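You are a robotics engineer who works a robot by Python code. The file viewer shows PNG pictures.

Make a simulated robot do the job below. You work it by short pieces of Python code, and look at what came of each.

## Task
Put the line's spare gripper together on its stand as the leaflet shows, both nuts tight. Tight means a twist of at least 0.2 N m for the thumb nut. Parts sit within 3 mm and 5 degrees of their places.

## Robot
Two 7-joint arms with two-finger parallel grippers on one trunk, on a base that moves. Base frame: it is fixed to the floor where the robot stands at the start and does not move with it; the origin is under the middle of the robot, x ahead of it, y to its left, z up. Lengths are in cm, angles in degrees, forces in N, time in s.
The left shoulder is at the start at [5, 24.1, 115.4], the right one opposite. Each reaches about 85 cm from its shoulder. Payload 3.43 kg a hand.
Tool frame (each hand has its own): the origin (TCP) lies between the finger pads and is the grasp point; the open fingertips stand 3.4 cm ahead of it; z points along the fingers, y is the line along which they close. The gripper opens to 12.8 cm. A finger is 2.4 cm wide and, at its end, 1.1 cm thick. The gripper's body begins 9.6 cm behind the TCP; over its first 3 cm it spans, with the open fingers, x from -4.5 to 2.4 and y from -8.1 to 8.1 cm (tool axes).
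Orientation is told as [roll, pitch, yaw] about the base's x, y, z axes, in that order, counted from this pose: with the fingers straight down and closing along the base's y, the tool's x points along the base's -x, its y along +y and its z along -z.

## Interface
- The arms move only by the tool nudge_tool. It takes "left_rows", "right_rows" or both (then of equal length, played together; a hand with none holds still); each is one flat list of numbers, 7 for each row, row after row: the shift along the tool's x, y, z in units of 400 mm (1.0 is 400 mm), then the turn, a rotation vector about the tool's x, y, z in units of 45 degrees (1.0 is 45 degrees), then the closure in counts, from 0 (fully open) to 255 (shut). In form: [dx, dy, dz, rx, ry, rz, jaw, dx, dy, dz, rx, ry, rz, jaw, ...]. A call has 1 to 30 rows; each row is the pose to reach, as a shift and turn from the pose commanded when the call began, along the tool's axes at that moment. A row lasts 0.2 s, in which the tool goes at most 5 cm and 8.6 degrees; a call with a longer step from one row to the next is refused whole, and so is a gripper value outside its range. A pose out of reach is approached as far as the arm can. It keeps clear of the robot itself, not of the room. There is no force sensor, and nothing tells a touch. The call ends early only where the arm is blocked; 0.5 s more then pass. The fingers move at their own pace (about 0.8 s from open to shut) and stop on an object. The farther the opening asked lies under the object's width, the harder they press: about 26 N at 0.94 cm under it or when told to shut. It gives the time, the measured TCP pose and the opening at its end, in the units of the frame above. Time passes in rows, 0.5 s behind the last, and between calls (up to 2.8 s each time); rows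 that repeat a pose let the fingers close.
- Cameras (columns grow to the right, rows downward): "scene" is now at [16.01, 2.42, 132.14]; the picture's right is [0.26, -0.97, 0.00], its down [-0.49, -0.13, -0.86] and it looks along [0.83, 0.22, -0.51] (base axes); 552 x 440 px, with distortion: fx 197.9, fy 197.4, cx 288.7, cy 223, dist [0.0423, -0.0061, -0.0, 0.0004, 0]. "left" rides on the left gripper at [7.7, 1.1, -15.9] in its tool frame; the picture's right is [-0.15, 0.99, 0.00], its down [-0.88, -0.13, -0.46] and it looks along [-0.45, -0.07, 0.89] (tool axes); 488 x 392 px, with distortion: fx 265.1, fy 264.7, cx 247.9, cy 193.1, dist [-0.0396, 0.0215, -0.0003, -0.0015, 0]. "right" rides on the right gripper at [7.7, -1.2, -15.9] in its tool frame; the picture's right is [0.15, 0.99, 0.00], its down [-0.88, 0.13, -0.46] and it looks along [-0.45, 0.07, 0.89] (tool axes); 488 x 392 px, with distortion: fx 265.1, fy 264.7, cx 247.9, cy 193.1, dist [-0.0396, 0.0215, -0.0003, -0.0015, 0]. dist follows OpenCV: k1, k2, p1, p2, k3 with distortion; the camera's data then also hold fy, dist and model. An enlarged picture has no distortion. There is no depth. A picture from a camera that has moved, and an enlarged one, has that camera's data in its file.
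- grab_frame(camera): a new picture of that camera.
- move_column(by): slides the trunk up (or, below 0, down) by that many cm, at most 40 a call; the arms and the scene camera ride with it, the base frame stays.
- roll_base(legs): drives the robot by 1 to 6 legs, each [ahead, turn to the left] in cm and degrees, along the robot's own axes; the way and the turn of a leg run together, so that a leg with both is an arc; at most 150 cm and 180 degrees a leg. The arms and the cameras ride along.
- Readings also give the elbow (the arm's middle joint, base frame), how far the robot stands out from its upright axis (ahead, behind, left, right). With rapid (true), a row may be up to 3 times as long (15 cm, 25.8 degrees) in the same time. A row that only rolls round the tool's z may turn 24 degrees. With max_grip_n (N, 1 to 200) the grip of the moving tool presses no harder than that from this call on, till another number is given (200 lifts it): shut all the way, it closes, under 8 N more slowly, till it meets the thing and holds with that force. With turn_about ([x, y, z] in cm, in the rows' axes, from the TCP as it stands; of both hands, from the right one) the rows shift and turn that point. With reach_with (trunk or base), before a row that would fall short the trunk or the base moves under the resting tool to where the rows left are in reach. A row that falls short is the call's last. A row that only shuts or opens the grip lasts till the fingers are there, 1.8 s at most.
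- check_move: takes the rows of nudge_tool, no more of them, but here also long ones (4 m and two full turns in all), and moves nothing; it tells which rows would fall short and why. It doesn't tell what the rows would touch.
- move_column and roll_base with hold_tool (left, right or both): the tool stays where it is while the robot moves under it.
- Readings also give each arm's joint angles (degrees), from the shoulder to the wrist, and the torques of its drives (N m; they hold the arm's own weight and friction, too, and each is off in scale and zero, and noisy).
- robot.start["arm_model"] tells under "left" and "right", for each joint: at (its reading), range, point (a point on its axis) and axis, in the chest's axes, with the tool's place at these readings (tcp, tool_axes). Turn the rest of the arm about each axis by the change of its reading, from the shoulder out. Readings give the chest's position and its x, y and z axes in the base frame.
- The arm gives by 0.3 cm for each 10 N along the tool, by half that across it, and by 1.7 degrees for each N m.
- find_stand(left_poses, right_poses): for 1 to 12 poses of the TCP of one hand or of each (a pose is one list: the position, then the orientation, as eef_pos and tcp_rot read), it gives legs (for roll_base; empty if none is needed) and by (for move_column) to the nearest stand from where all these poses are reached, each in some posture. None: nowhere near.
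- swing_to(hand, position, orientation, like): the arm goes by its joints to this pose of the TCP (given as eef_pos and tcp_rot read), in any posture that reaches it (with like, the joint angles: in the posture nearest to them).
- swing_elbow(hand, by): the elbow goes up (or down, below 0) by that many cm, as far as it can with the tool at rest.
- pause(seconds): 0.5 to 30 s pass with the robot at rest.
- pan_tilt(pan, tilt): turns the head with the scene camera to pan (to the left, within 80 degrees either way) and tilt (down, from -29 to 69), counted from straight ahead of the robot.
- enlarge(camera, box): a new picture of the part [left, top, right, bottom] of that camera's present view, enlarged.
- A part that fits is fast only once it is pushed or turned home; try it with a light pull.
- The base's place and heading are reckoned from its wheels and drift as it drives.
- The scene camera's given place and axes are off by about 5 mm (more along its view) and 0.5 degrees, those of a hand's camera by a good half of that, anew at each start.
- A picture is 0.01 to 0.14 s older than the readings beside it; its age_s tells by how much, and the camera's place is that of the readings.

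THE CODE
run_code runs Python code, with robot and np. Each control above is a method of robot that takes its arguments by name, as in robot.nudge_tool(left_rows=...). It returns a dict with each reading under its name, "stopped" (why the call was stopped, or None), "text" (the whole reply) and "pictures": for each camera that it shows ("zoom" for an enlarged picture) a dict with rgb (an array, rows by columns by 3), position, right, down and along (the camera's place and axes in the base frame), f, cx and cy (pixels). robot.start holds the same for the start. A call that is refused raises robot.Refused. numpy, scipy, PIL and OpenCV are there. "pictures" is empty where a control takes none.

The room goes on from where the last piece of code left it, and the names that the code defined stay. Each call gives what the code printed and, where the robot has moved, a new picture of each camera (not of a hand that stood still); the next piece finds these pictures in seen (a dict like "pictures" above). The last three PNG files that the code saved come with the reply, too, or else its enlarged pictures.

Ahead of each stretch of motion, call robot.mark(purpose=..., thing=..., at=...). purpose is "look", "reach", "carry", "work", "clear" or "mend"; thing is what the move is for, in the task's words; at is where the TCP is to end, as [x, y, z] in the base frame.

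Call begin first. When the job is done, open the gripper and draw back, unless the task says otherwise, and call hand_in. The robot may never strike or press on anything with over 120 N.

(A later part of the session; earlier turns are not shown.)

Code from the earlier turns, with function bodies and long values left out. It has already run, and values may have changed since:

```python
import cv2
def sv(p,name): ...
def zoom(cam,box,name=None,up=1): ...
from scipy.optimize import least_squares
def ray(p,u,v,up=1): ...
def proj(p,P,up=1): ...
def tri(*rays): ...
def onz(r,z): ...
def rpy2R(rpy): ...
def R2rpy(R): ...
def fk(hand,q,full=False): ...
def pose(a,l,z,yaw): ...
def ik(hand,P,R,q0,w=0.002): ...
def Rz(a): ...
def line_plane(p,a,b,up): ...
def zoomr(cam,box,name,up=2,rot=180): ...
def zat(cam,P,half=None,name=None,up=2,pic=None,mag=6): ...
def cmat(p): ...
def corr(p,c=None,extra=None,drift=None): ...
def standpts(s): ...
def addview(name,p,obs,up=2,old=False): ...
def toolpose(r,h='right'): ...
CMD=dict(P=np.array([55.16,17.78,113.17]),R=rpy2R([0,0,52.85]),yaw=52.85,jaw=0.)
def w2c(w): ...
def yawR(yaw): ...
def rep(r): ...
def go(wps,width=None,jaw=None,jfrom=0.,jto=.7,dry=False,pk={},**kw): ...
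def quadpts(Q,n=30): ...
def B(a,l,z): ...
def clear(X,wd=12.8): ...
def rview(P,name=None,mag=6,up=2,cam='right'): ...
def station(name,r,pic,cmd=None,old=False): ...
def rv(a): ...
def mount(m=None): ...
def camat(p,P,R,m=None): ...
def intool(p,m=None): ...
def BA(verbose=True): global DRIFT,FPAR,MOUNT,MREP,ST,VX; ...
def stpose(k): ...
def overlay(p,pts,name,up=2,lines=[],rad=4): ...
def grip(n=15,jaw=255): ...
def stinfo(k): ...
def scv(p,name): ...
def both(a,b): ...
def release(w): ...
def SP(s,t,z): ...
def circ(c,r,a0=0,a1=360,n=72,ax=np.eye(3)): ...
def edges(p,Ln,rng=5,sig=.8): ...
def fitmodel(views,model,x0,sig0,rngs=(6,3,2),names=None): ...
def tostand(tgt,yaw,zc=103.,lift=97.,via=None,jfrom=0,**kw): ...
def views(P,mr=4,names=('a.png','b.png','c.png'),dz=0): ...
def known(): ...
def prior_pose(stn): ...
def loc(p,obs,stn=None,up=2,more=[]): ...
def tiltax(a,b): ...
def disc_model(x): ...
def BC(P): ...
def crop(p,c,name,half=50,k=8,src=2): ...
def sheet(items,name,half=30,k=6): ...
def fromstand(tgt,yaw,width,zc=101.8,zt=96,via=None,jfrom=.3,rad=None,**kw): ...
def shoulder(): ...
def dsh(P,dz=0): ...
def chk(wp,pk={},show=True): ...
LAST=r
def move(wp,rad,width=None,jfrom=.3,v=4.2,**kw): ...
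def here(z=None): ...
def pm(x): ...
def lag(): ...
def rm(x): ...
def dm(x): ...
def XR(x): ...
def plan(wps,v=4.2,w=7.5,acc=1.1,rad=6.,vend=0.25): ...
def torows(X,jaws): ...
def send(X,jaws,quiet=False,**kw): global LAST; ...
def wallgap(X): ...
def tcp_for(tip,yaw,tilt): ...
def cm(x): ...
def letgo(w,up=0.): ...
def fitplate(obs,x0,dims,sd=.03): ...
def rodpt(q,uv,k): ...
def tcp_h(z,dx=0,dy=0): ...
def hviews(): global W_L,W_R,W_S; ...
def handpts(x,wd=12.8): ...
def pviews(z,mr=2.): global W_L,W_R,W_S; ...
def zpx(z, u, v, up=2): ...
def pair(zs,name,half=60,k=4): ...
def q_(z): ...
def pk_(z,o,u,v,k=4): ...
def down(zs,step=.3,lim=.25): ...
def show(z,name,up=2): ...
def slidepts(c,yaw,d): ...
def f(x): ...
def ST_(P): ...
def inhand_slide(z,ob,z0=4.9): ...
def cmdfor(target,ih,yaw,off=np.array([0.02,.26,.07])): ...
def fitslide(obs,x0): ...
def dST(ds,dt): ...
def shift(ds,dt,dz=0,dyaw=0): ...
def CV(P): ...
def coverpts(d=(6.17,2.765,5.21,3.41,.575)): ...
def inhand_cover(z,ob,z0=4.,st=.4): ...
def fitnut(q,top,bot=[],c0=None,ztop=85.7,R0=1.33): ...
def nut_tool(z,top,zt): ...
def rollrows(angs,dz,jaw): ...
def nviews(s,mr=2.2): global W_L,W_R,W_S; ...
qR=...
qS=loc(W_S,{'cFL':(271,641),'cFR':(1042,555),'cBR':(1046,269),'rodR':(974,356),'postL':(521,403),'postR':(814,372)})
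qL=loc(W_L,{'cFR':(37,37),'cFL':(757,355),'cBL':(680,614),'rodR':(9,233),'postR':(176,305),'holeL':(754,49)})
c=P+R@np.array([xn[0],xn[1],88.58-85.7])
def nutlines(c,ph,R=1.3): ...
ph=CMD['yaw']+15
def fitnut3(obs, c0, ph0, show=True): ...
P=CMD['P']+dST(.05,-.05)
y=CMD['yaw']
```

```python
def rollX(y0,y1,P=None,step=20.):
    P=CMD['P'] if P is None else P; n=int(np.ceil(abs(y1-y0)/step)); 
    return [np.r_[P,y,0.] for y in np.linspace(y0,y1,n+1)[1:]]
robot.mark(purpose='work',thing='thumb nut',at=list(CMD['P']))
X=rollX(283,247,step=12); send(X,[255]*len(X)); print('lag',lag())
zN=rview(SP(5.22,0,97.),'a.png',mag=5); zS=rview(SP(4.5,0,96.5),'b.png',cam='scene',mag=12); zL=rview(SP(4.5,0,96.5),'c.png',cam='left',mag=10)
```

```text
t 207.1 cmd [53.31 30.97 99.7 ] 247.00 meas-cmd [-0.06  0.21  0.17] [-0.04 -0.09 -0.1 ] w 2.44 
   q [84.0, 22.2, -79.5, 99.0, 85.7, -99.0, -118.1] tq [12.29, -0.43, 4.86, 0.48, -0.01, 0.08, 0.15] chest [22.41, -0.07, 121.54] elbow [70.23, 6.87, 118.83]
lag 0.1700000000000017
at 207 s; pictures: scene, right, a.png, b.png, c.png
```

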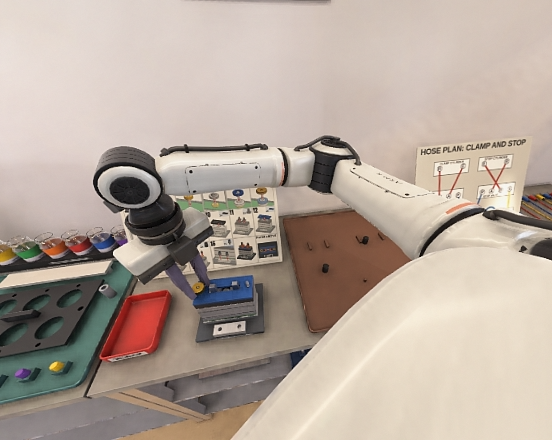

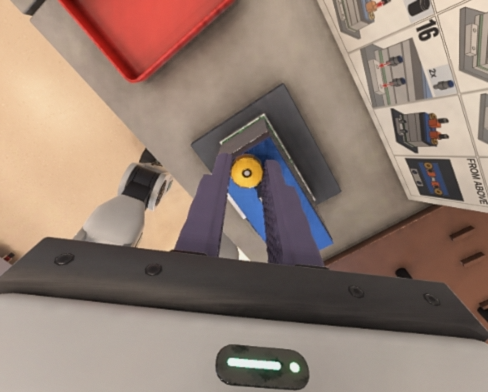

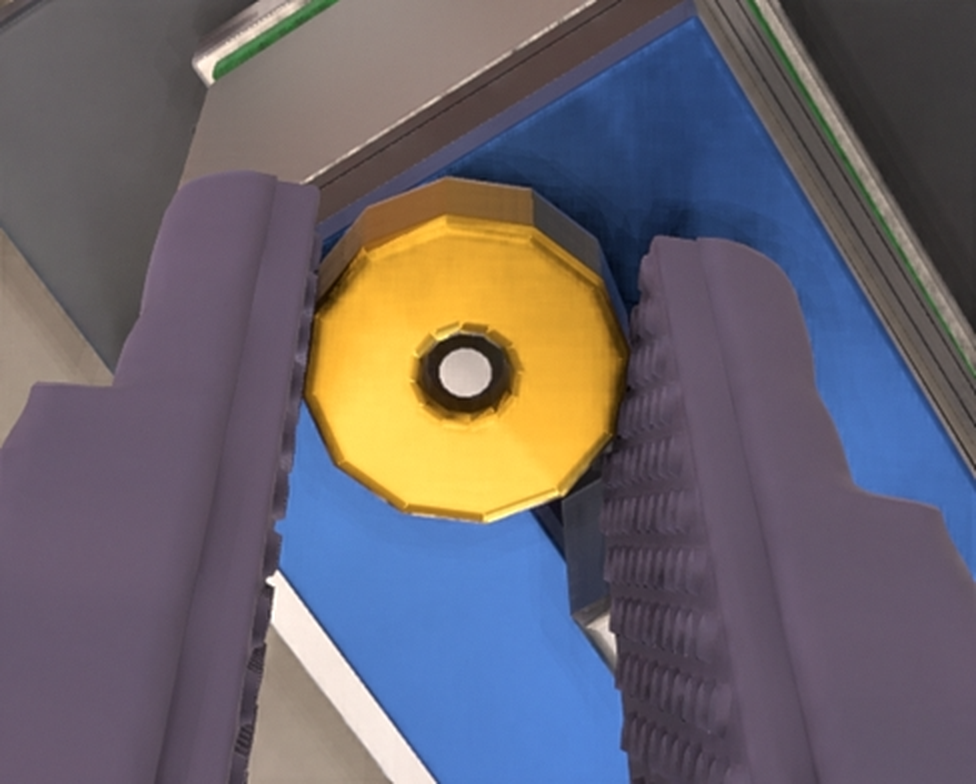

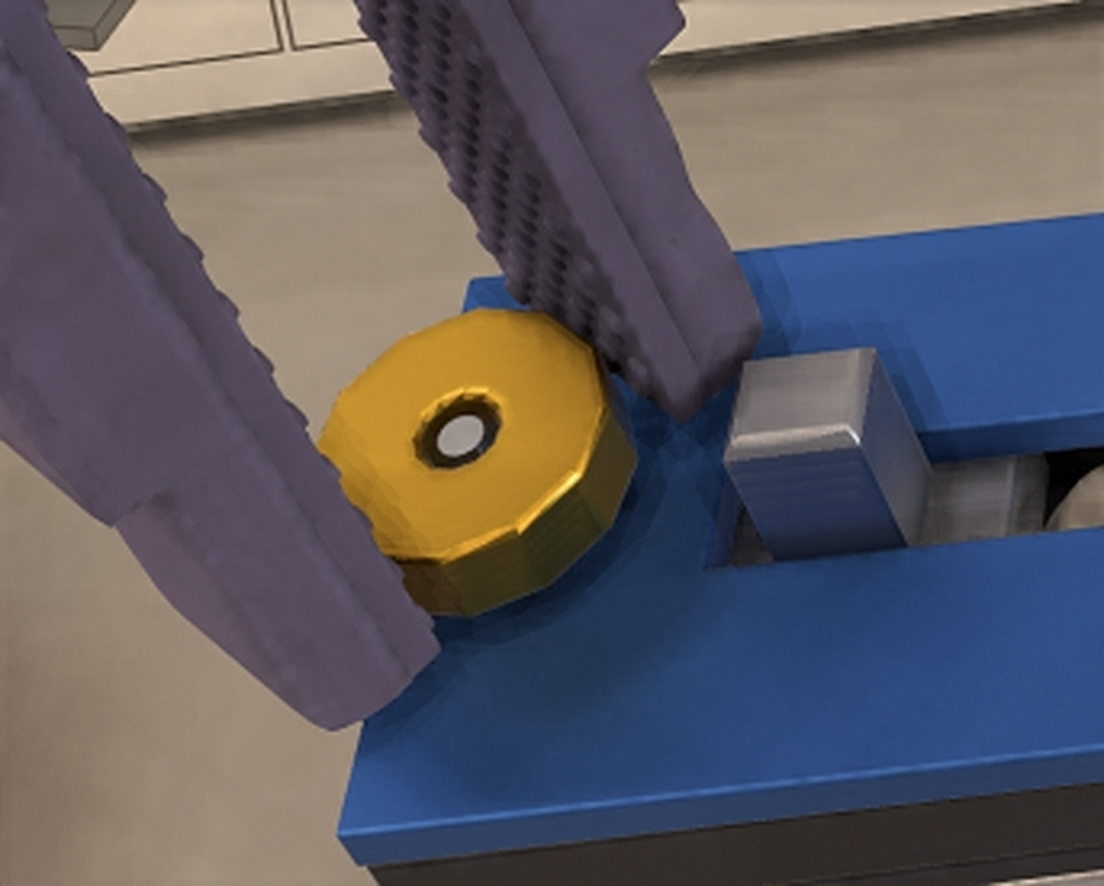

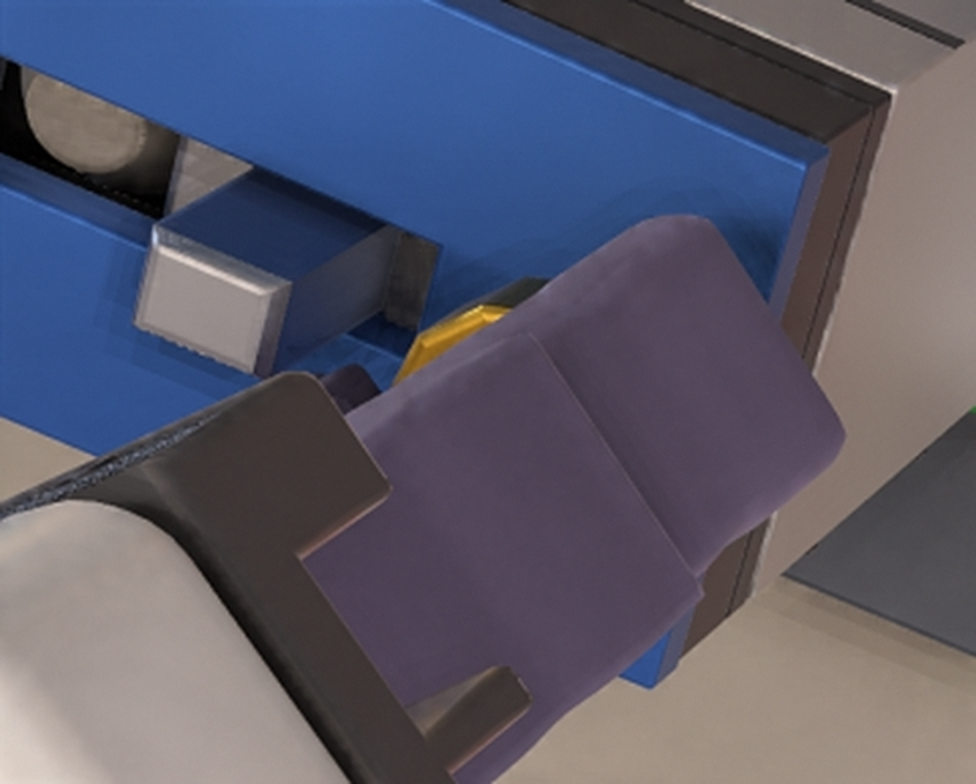

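```python
def sendrows(X,J,**kw):
    return send(X,J,quiet=True,**kw)
OPEN=w2c(3.05)
def strokes(n,ya,yb,dz=.04,first_open=False,leave_closed=True,N=8,step=21.):
    """hand stands at ya, open (or at yb, closed, if first_open)"""
    X=[];J=[];P=CMD['P'].copy()
    for i in range(n):
        if i>0 or first_open:
            X.append(np.r_[P,yb,0]); J.append(OPEN)
            r=rollX(yb,ya,P,step); X+=r; J+=[OPEN]*len(r)
            X.append(np.r_[P,ya,0]); J.append(OPEN)
        X.append(np.r_[P,ya,0]); J.append(255)
        P=P-[0,0,dz]; X.append(np.r_[P,ya,0]); J.append(255)
        r=rollX(ya,yb,P,step); X+=r; J+=[255]*len(r)
    t0=LAST['time']; sendrows(X,J,max_grip_n=N); rep(LAST); print('took',round(LAST['time']-t0,1),'rows',len(X))
P=CMD['P'].copy()
X=[np.r_[P+[0,0,.15],247,0],np.r_[P+[0,0,.15],247,0],np.r_[P+[0,0,.6],247,0],np.r_[P+[0,0,1.0],247,0],np.r_[P+[0,0,1.05],247,0]]; J=[255,OPEN,OPEN,OPEN,OPEN]
Pu=P+[0,0,1.05]; r=rollX(247,150,Pu,20); X+=r; J+=[OPEN]*len(r)
X+=[np.r_[Pu-[0,0,.1],150,0],np.r_[Pu-[0,0,.6],150,0],np.r_[P+[0,0,.1],150,0]]; J+=[OPEN]*3
sendrows(X,J); rep(LAST)
def nutview(s):
    global zN,zS,zL
    zN=rview(SP(s,0,97.),'a.png',mag=5); zS=rview(SP(s*.86,0,96.5),'b.png',cam='scene',mag=12); zL=rview(SP(s*.86,0,96.5),'c.png',cam='left',mag=10)
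nutview(5.22)
```

```text
t 210.5 cmd [53.31 30.97 99.8 ] 150.00 meas-cmd [-0.04  0.31  0.03] [ 0.21 -0.24  0.1 ] w 3.06 
   q [82.9, 21.9, -78.0, 98.9, 84.7, -100.2, -21.5] tq [13.19, -0.13, 5.19, 0.34, -0.07, 0.01, 0.07] chest [22.38, -0.04, 121.42] elbow [70.13, 7.09, 118.36]
at 210 s; pictures: scene, right, a.png, b.png, c.png
```

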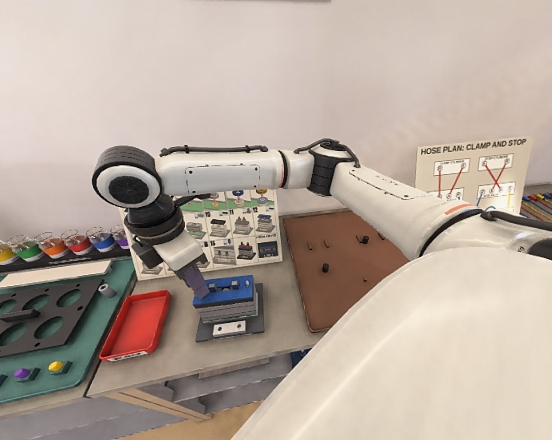

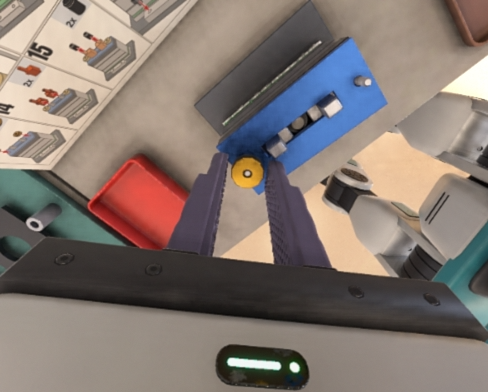

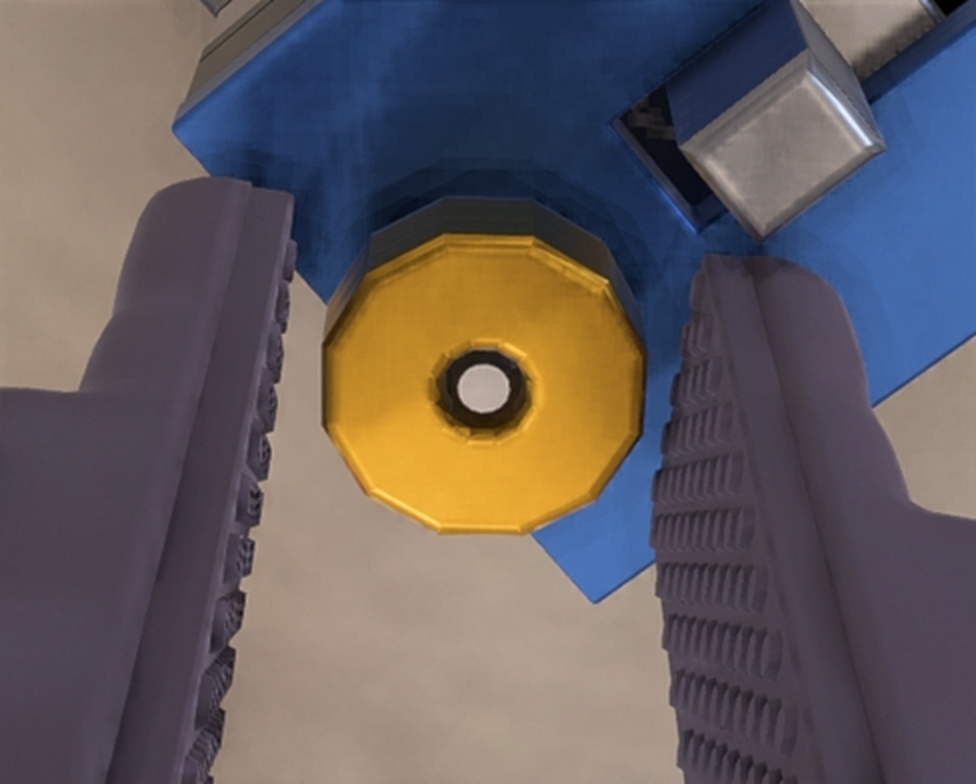

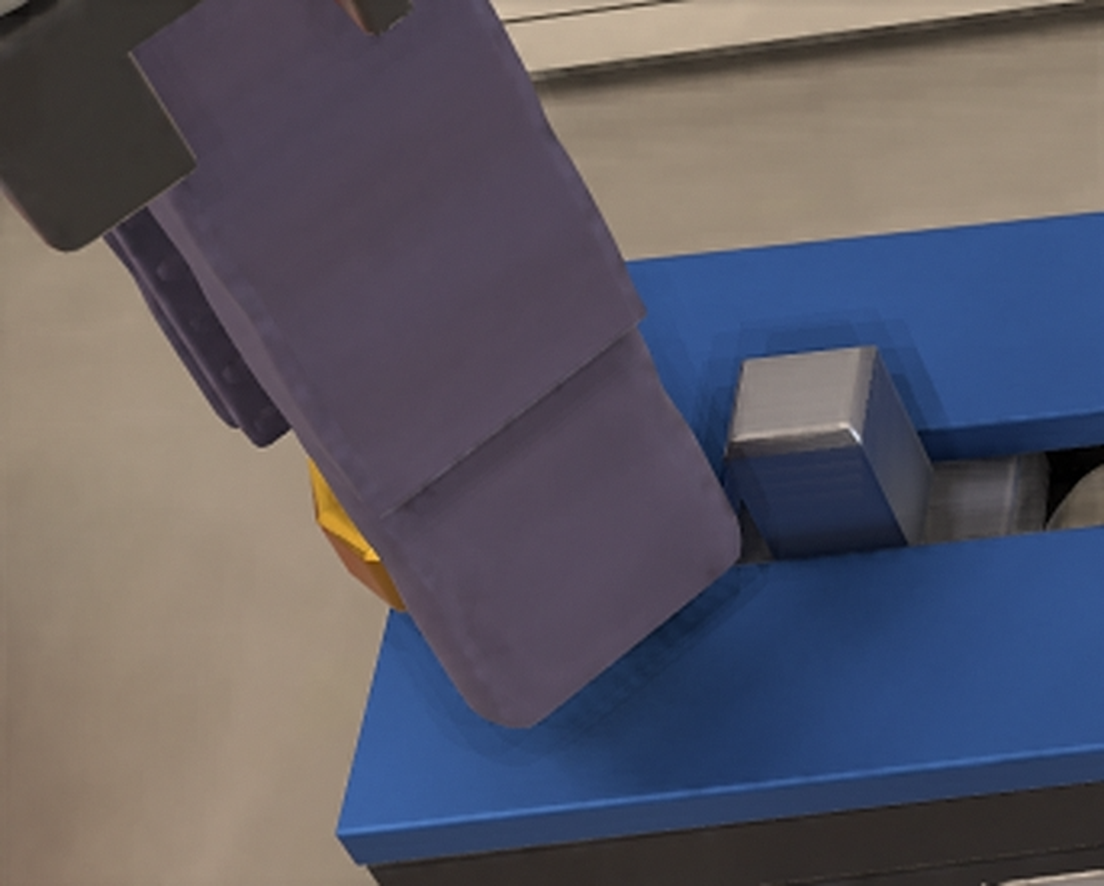

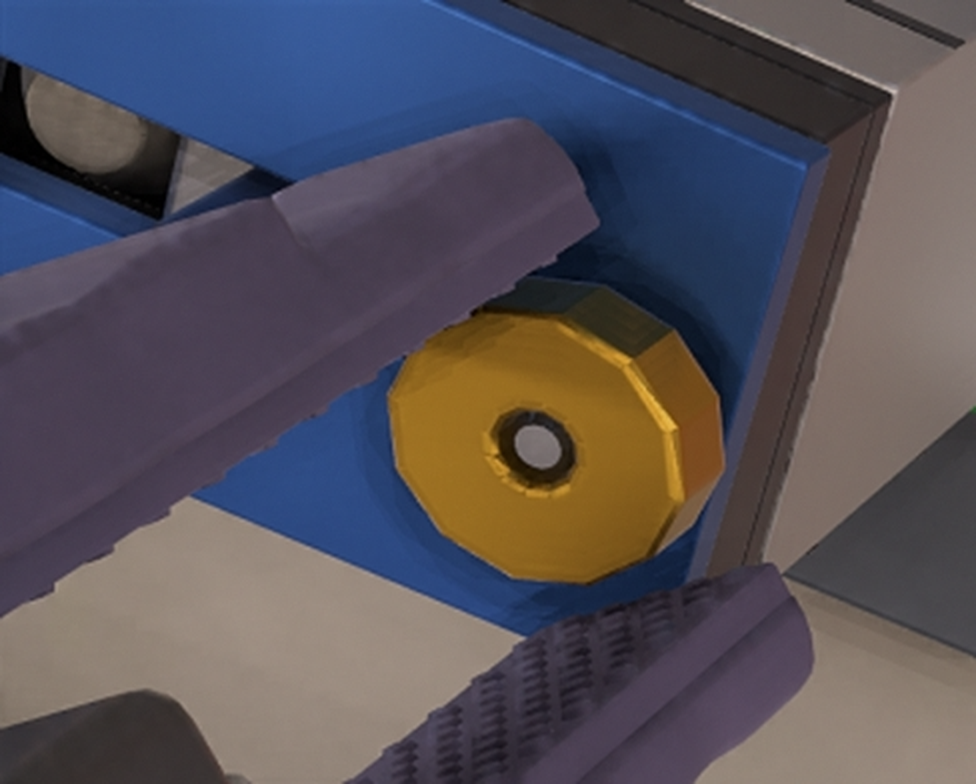

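```python
strokes(3,150,66)
nutview(5.22)
```

```text
t 219.9 cmd [53.31 30.97 99.68] 66.00 meas-cmd [-0.05  0.27  0.1 ] [ 0.05 -0.13 -0.  ] w 2.52 
   q [80.9, 21.6, -75.8, 99.0, 83.0, -102.0, 62.5] tq [13.12, 0.01, 5.44, 0.55, -0.07, 0.03, 0.21] chest [22.35, -0.01, 121.51] elbow [69.9, 6.95, 117.34]
took 9.4 rows 30
at 220 s; pictures: scene, right, a.png, b.png, c.png
```

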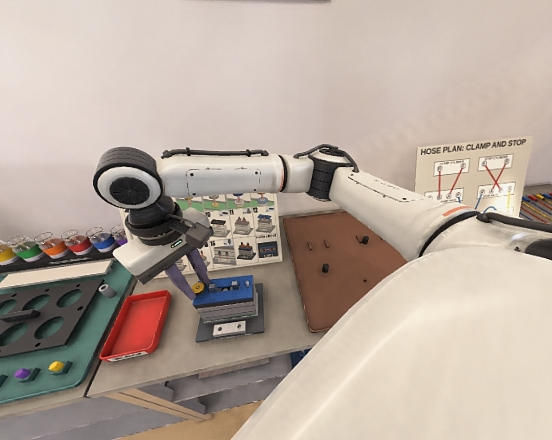

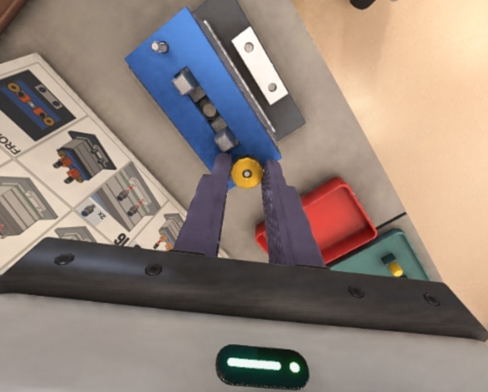

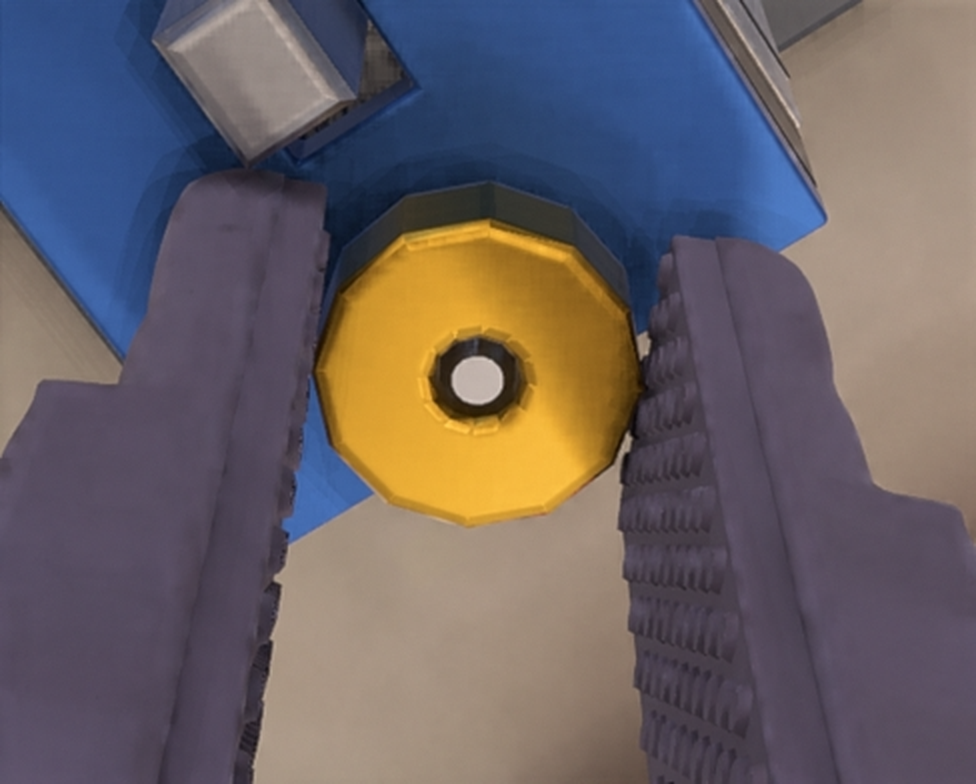

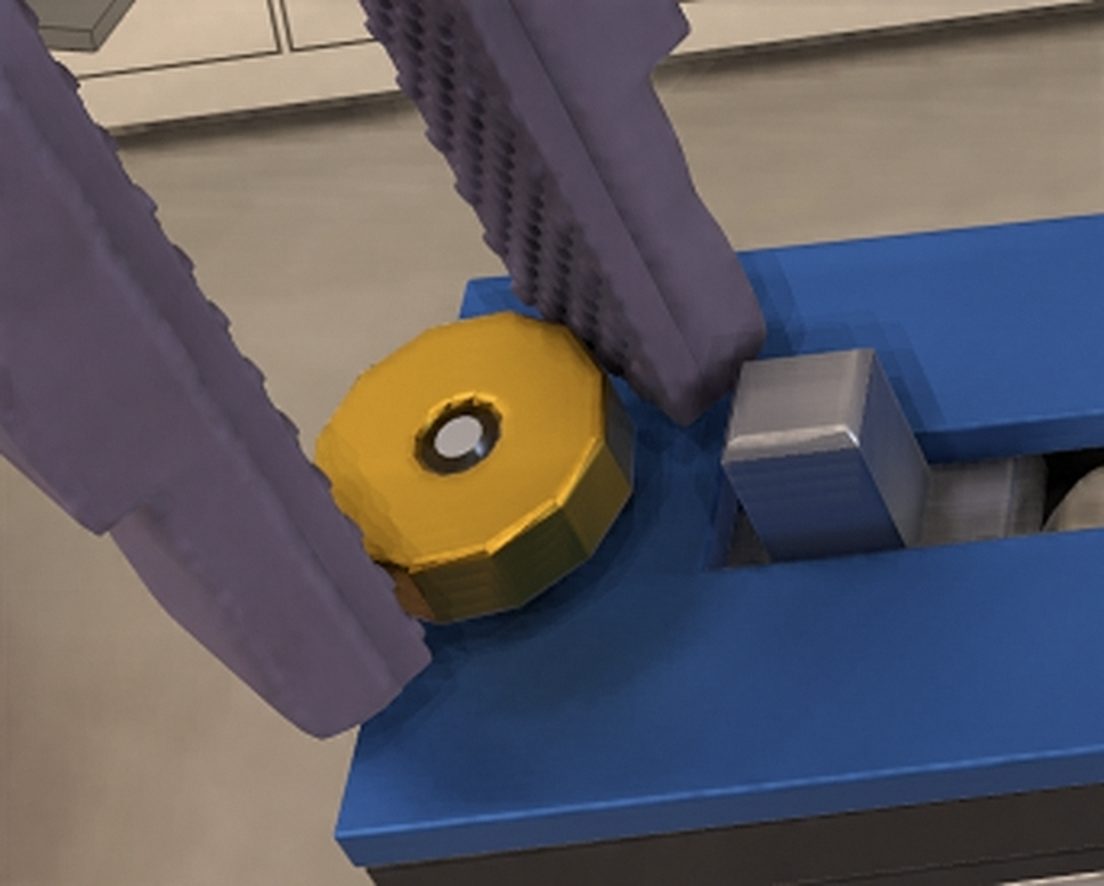

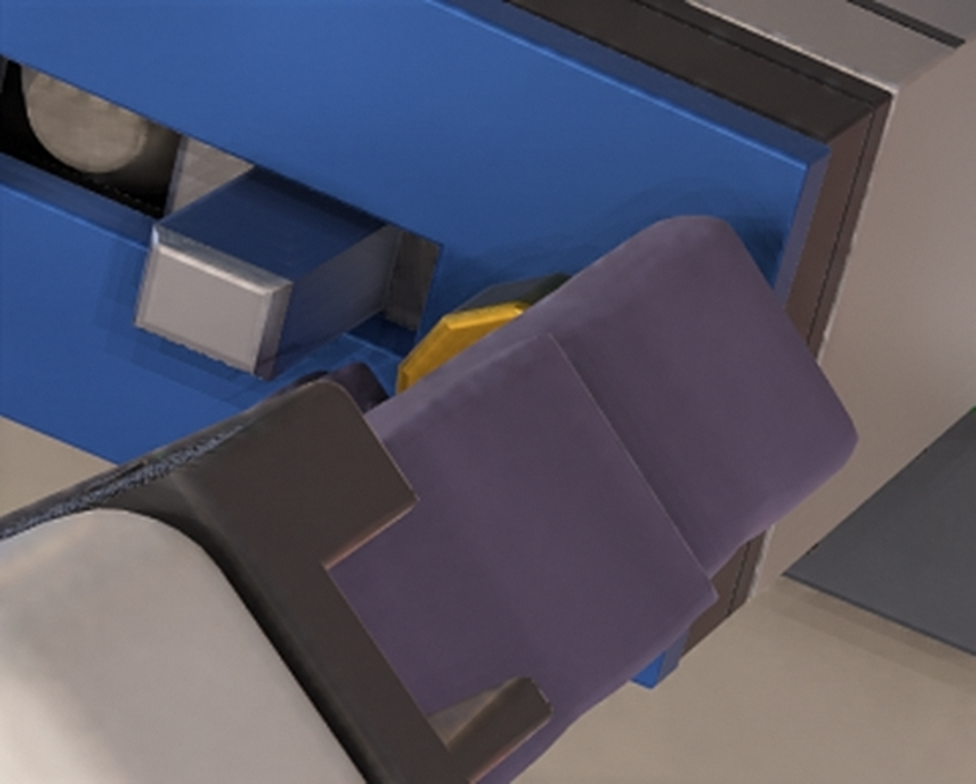

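```python
def cycles(n,ya,yb,dz=.04,N=8):
    """hand is closed at yb; n x (open, roll back, close, turn)"""
    X=[];J=[];P=CMD['P'].copy()
    for i in range(n):
        X.append(np.r_[P,yb,0]); J.append(OPEN)
        for k in range(1,5): P=P-[0,0,dz/8]; X.append(np.r_[P,yb+(ya-yb)*k/4,0]); J.append(OPEN)
        X.append(np.r_[P,ya,0]); J.append(255)
        for k in range(1,5): P=P-[0,0,dz/8]; X.append(np.r_[P,ya+(yb-ya)*k/4,0]); J.append(255)
    t0=LAST['time']; sendrows(X,J,max_grip_n=N); rep(LAST); print('took',round(LAST['time']-t0,1))
try:
    cycles(3,150,66)
except robot.Refused as e: print('refused',e)
nutview(5.22)
```

```text
t 230.4 cmd [53.31 30.97 99.56] 66.00 meas-cmd [0.1  0.21 0.06] [ 0.19 -0.31 -0.5 ] w 2.55 
   q [81.2, 21.6, -76.5, 98.9, 83.1, -101.3, 62.9] tq [13.18, -0.33, 5.58, 0.53, -0.01, -0.09, 0.17] chest [22.35, -0.02, 121.54] elbow [70.3, 6.9, 117.41]
took 10.5
at 230 s; pictures: scene, a.png, b.png, c.png
```

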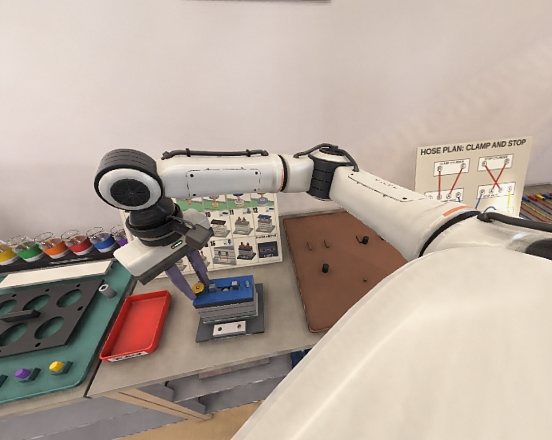

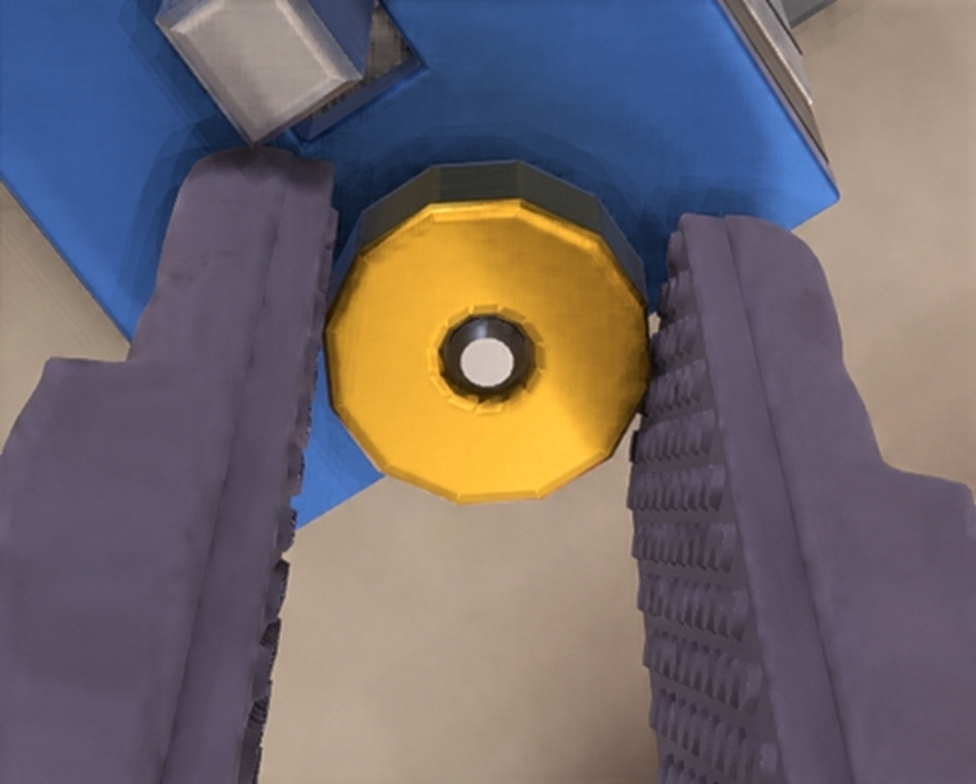

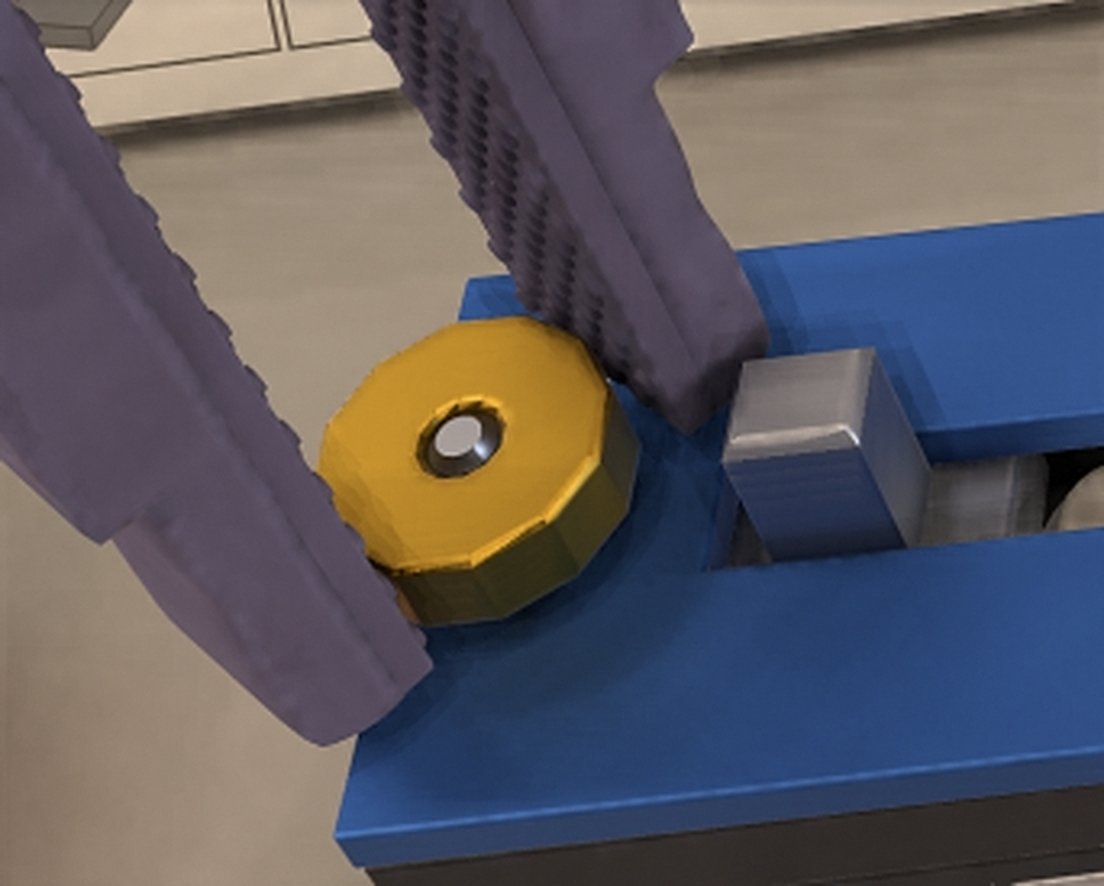

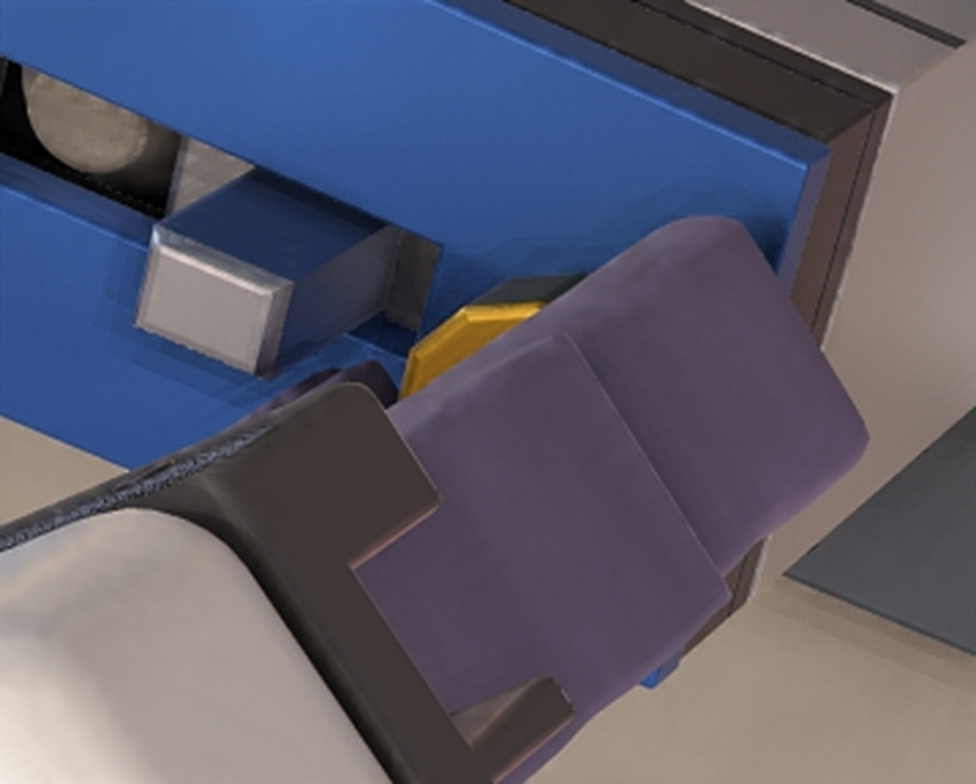

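```python
def nuth(s,ref=None):
    z=rview(SP(s*.86,0,96.5),None,cam='scene',mag=12); a=z['rgb'].astype(float)
    g=(a[...,0]>a[...,2]*1.9+8)&(a[...,1]>a[...,2]*1.5)&(a[...,0]>45)
    from scipy import ndimage as ni
    g=ni.binary_opening(g,iterations=2); L,n=ni.label(g); u0,v0=proj(corr(z),SP(s,0,96.5))[0]
    sizes=[(L==k).sum()*(np.hypot(*(np.array(ni.center_of_mass(L==k))-[v0,u0]))<60) for k in range(1,n+1)]; m=ni.binary_fill_holes(L==1+int(np.argmax(sizes)))
    cy,cx=ni.center_of_mass(m)
    b=(a[...,2]>a[...,0]*1.6)&(a[...,2]>70)
    # reference: front edge of the cover's top face below the nut
    col=int(cx+ (40 if s>0 else -40)); rows=[np.where(b[:,c])[0].max() for c in range(col-10,col+10)]
    return z,cy-np.mean(rows),m.sum()
z,h0,a0=nuth(5.22); print(h0,a0); HS=[h0]
for k in range(2):
    cycles(3,150,66); z,h,a=nuth(5.22); HS.append(h); print('h px',h,a,'J7',LAST['right_joint torques'][6])
    if h-HS[-2]<1.0: break
nutview(5.22)
```

```text
-197.68814150814288 14614
t 241.0 cmd [53.31 30.97 99.44] 66.00 meas-cmd [0.   0.33 0.07] [-0.17 -0.14  0.  ] w 2.5 
   q [80.8, 21.6, -76.6, 98.8, 82.9, -101.2, 62.3] tq [12.31, -0.08, 4.54, 0.64, -0.01, -0.03, 0.2] chest [22.46, -0.04, 121.87] elbow [69.92, 6.78, 117.71]
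took 10.6
h px -194.19771852473932 14289 J7 0.2
t 251.4 cmd [53.31 30.97 99.32] 66.00 meas-cmd [-0.03  0.18  0.13] [-0.09  0.04 -0.2 ] w 2.53 
   q [80.5, 21.7, -76.1, 99.0, 82.8, -101.4, 62.4] tq [13.09, -0.15, 5.42, 0.55, -0.03, -0.05, 0.11] chest [22.36, -0.04, 121.57] elbow [69.96, 6.6, 117.18]
took 10.4
h px -192.24851308757022 14594 J7 0.11
at 251 s; pictures: scene, a.png, b.png, c.png
```

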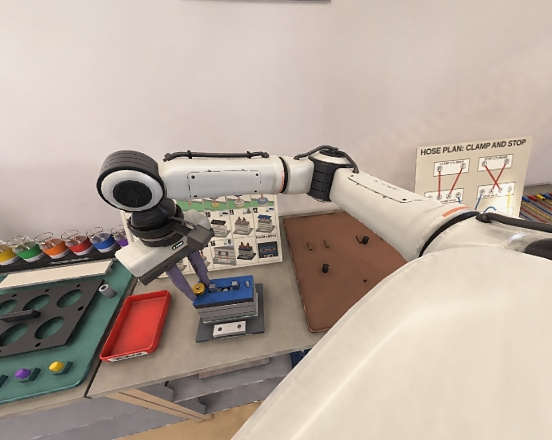

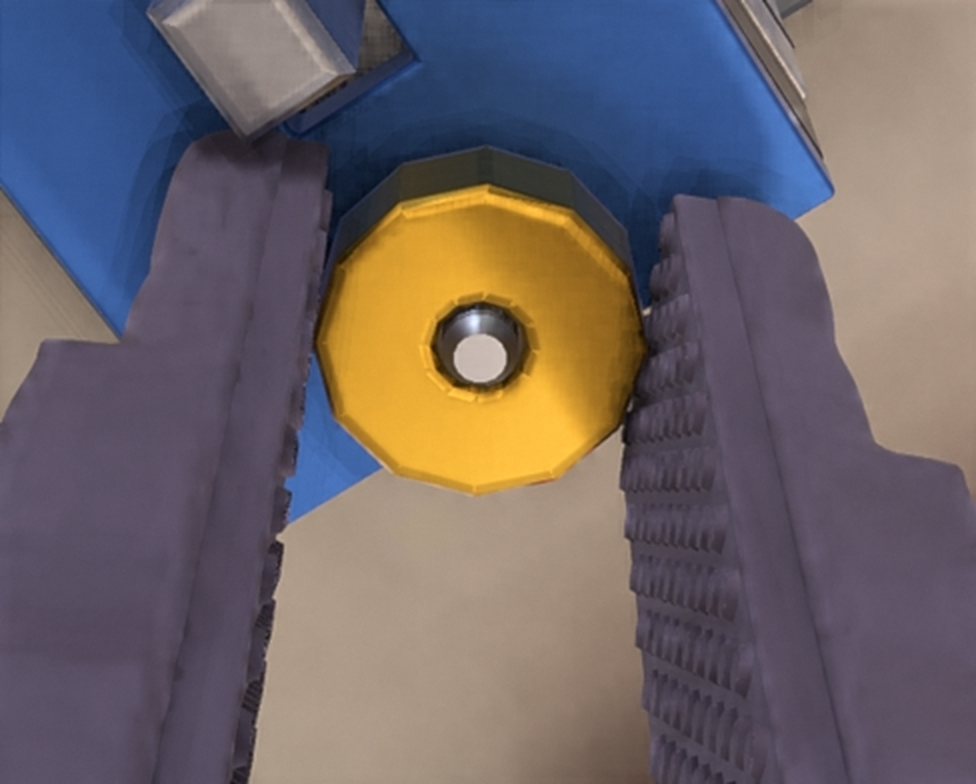

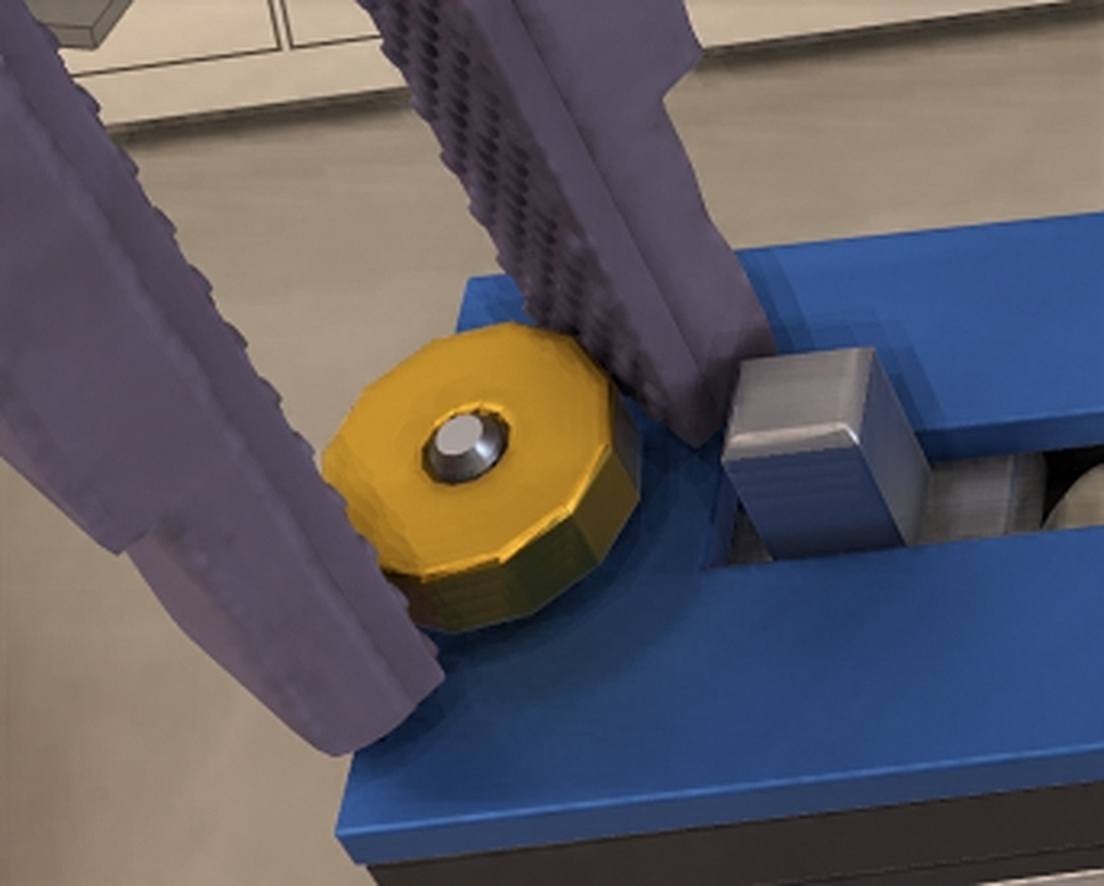

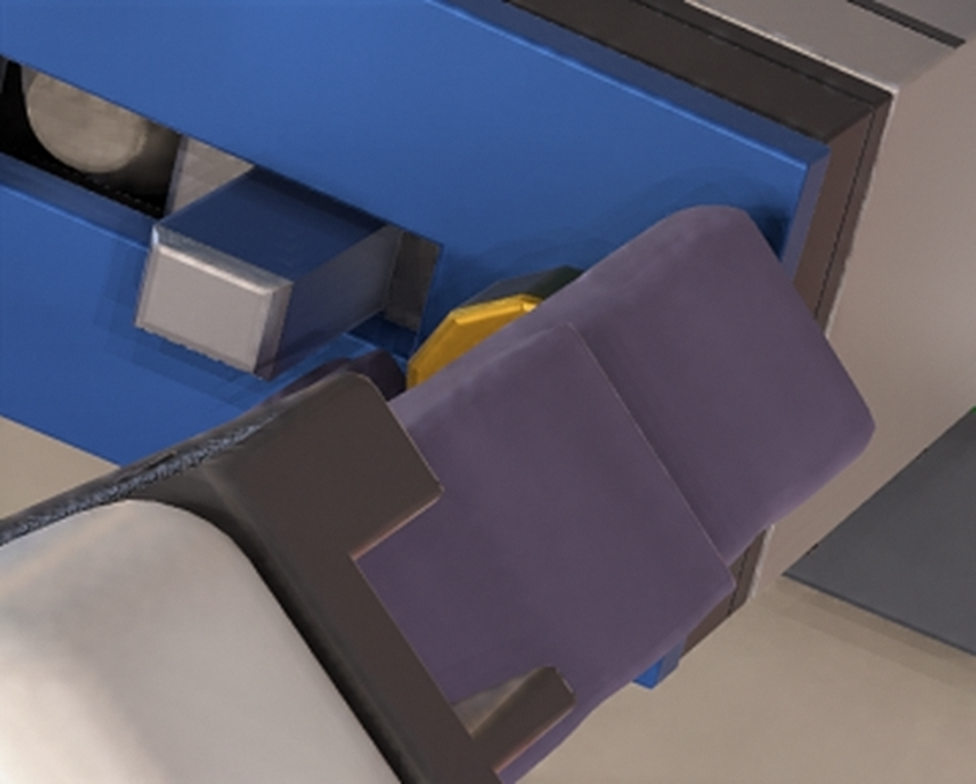

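```python
from scipy import ndimage as ni
def nutphase(s,ztop=96.6,save=None):
    z=rview(SP(s,0,ztop),save,mag=5); q=camat(z,np.zeros(3),np.eye(3)); a=z['rgb'].astype(float)
    g=(a[...,0]-a[...,2]>70)&(a[...,0]>a[...,2]*2.0)
    g=ni.binary_opening(g,iterations=1); L,n=ni.label(g); m=ni.binary_fill_holes(L==1+np.argmax([(L==k).sum() for k in range(1,n+1)]))
    cs,_=cv2.findContours(m.astype(np.uint8),cv2.RETR_EXTERNAL,cv2.CHAIN_APPROX_NONE); c=max(cs,key=len)[:,0,:]
    zt=CMD['P'][2]+.05-ztop; P=np.array([onz(ray(q,u,v),zt) for u,v in c[::2]])[:,:2]
    def f(x):
        d=P-x[:2]; r=np.hypot(*d.T); an=np.degrees(np.arctan2(d[:,1],d[:,0])); e=(an-x[3]+15)%30-15; return (r*np.cos(np.radians(e))-x[2])/.01
    best=min((least_squares(f,[*P.mean(0),1.25,ph],loss='cauchy') for ph in (-10,0,10)),key=lambda r:r.cost); x=best.x
    fe=(x[3]+15)%30-15; w=(CMD['yaw']-fe)%30
    print('nut xy',x[:2].round(2),'apothem %.3f flat err %.1f  world phase %.1f cost %.0f'%(x[2],fe,w,best.cost)); return w,fe
ph0,_=nutphase(5.22)
for k in range(3):
    cycles(2,150,66,dz=.03); ph,_=nutphase(5.22); z,h,a=nuth(5.22); d=(ph-ph0+15)%30-15; print('phase step %.1f (free: 12)'%d,'h',h,'J7',LAST['right_joint torques'][6]); ph0=ph
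    if abs(d-12)>3.5 or LAST['right_joint torques'][6]>.27: break
nutview(5.22)
```

```text
nut xy [-0.04  0.01] apothem 1.245 flat err 7.1  world phase 28.9 cost 158
t 258.9 cmd [53.31 30.97 99.26] 66.00 meas-cmd [-0.04  0.17  0.14] [-0.04 -0.09 -0.3 ] w 2.48 
   q [81.4, 21.8, -76.9, 99.0, 83.6, -100.9, 62.9] tq [13.45, 0.17, 5.6, 0.51, -0.05, -0.04, 0.16] chest [22.35, -0.03, 121.36] elbow [70.29, 6.94, 117.58]
took 7.5
nut xy [-0.03  0.01] apothem 1.242 flat err -5.7  world phase 11.7 cost 182
phase step 12.8 (free: 12) h -193.2964633447881 J7 0.16
t 265.9 cmd [53.31 30.97 99.2 ] 66.00 meas-cmd [-0.01  0.26  0.04] [-0.04 -0.09 -0.1 ] w 2.55 
   q [81.1, 21.8, -77.1, 98.9, 83.2, -100.7, 62.6] tq [12.63, 0.38, 4.47, 0.49, 0.12, 0.04, 0.13] chest [22.44, 0.06, 121.66] elbow [69.79, 6.43, 117.44]
took 7.0
nut xy [-0.01  0.  ] apothem 1.234 flat err 12.2  world phase 23.8 cost 167
phase step 12.1 (free: 12) h -190.04612432847276 J7 0.13
t 273.9 cmd [53.31 30.97 99.14] 66.00 meas-cmd [ 0.08  0.3  -0.11] [ 0.14 -0.17 -0.  ] w 2.48 
   q [81.2, 21.9, -77.1, 99.1, 83.2, -100.6, 62.5] tq [13.16, -1.16, 5.2, 1.2, 0.81, 0.12, 0.11] chest [22.42, -0.12, 121.42] elbow [70.03, 6.72, 117.46]
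took 8.0
nut xy [ 0.07 -0.  ] apothem 1.234 flat err -1.8  world phase 7.8 cost 174
phase step 14.0 (free: 12) h -191.11732127719696 J7 0.11
at 274 s; pictures: scene, a.png, b.png, c.png
```

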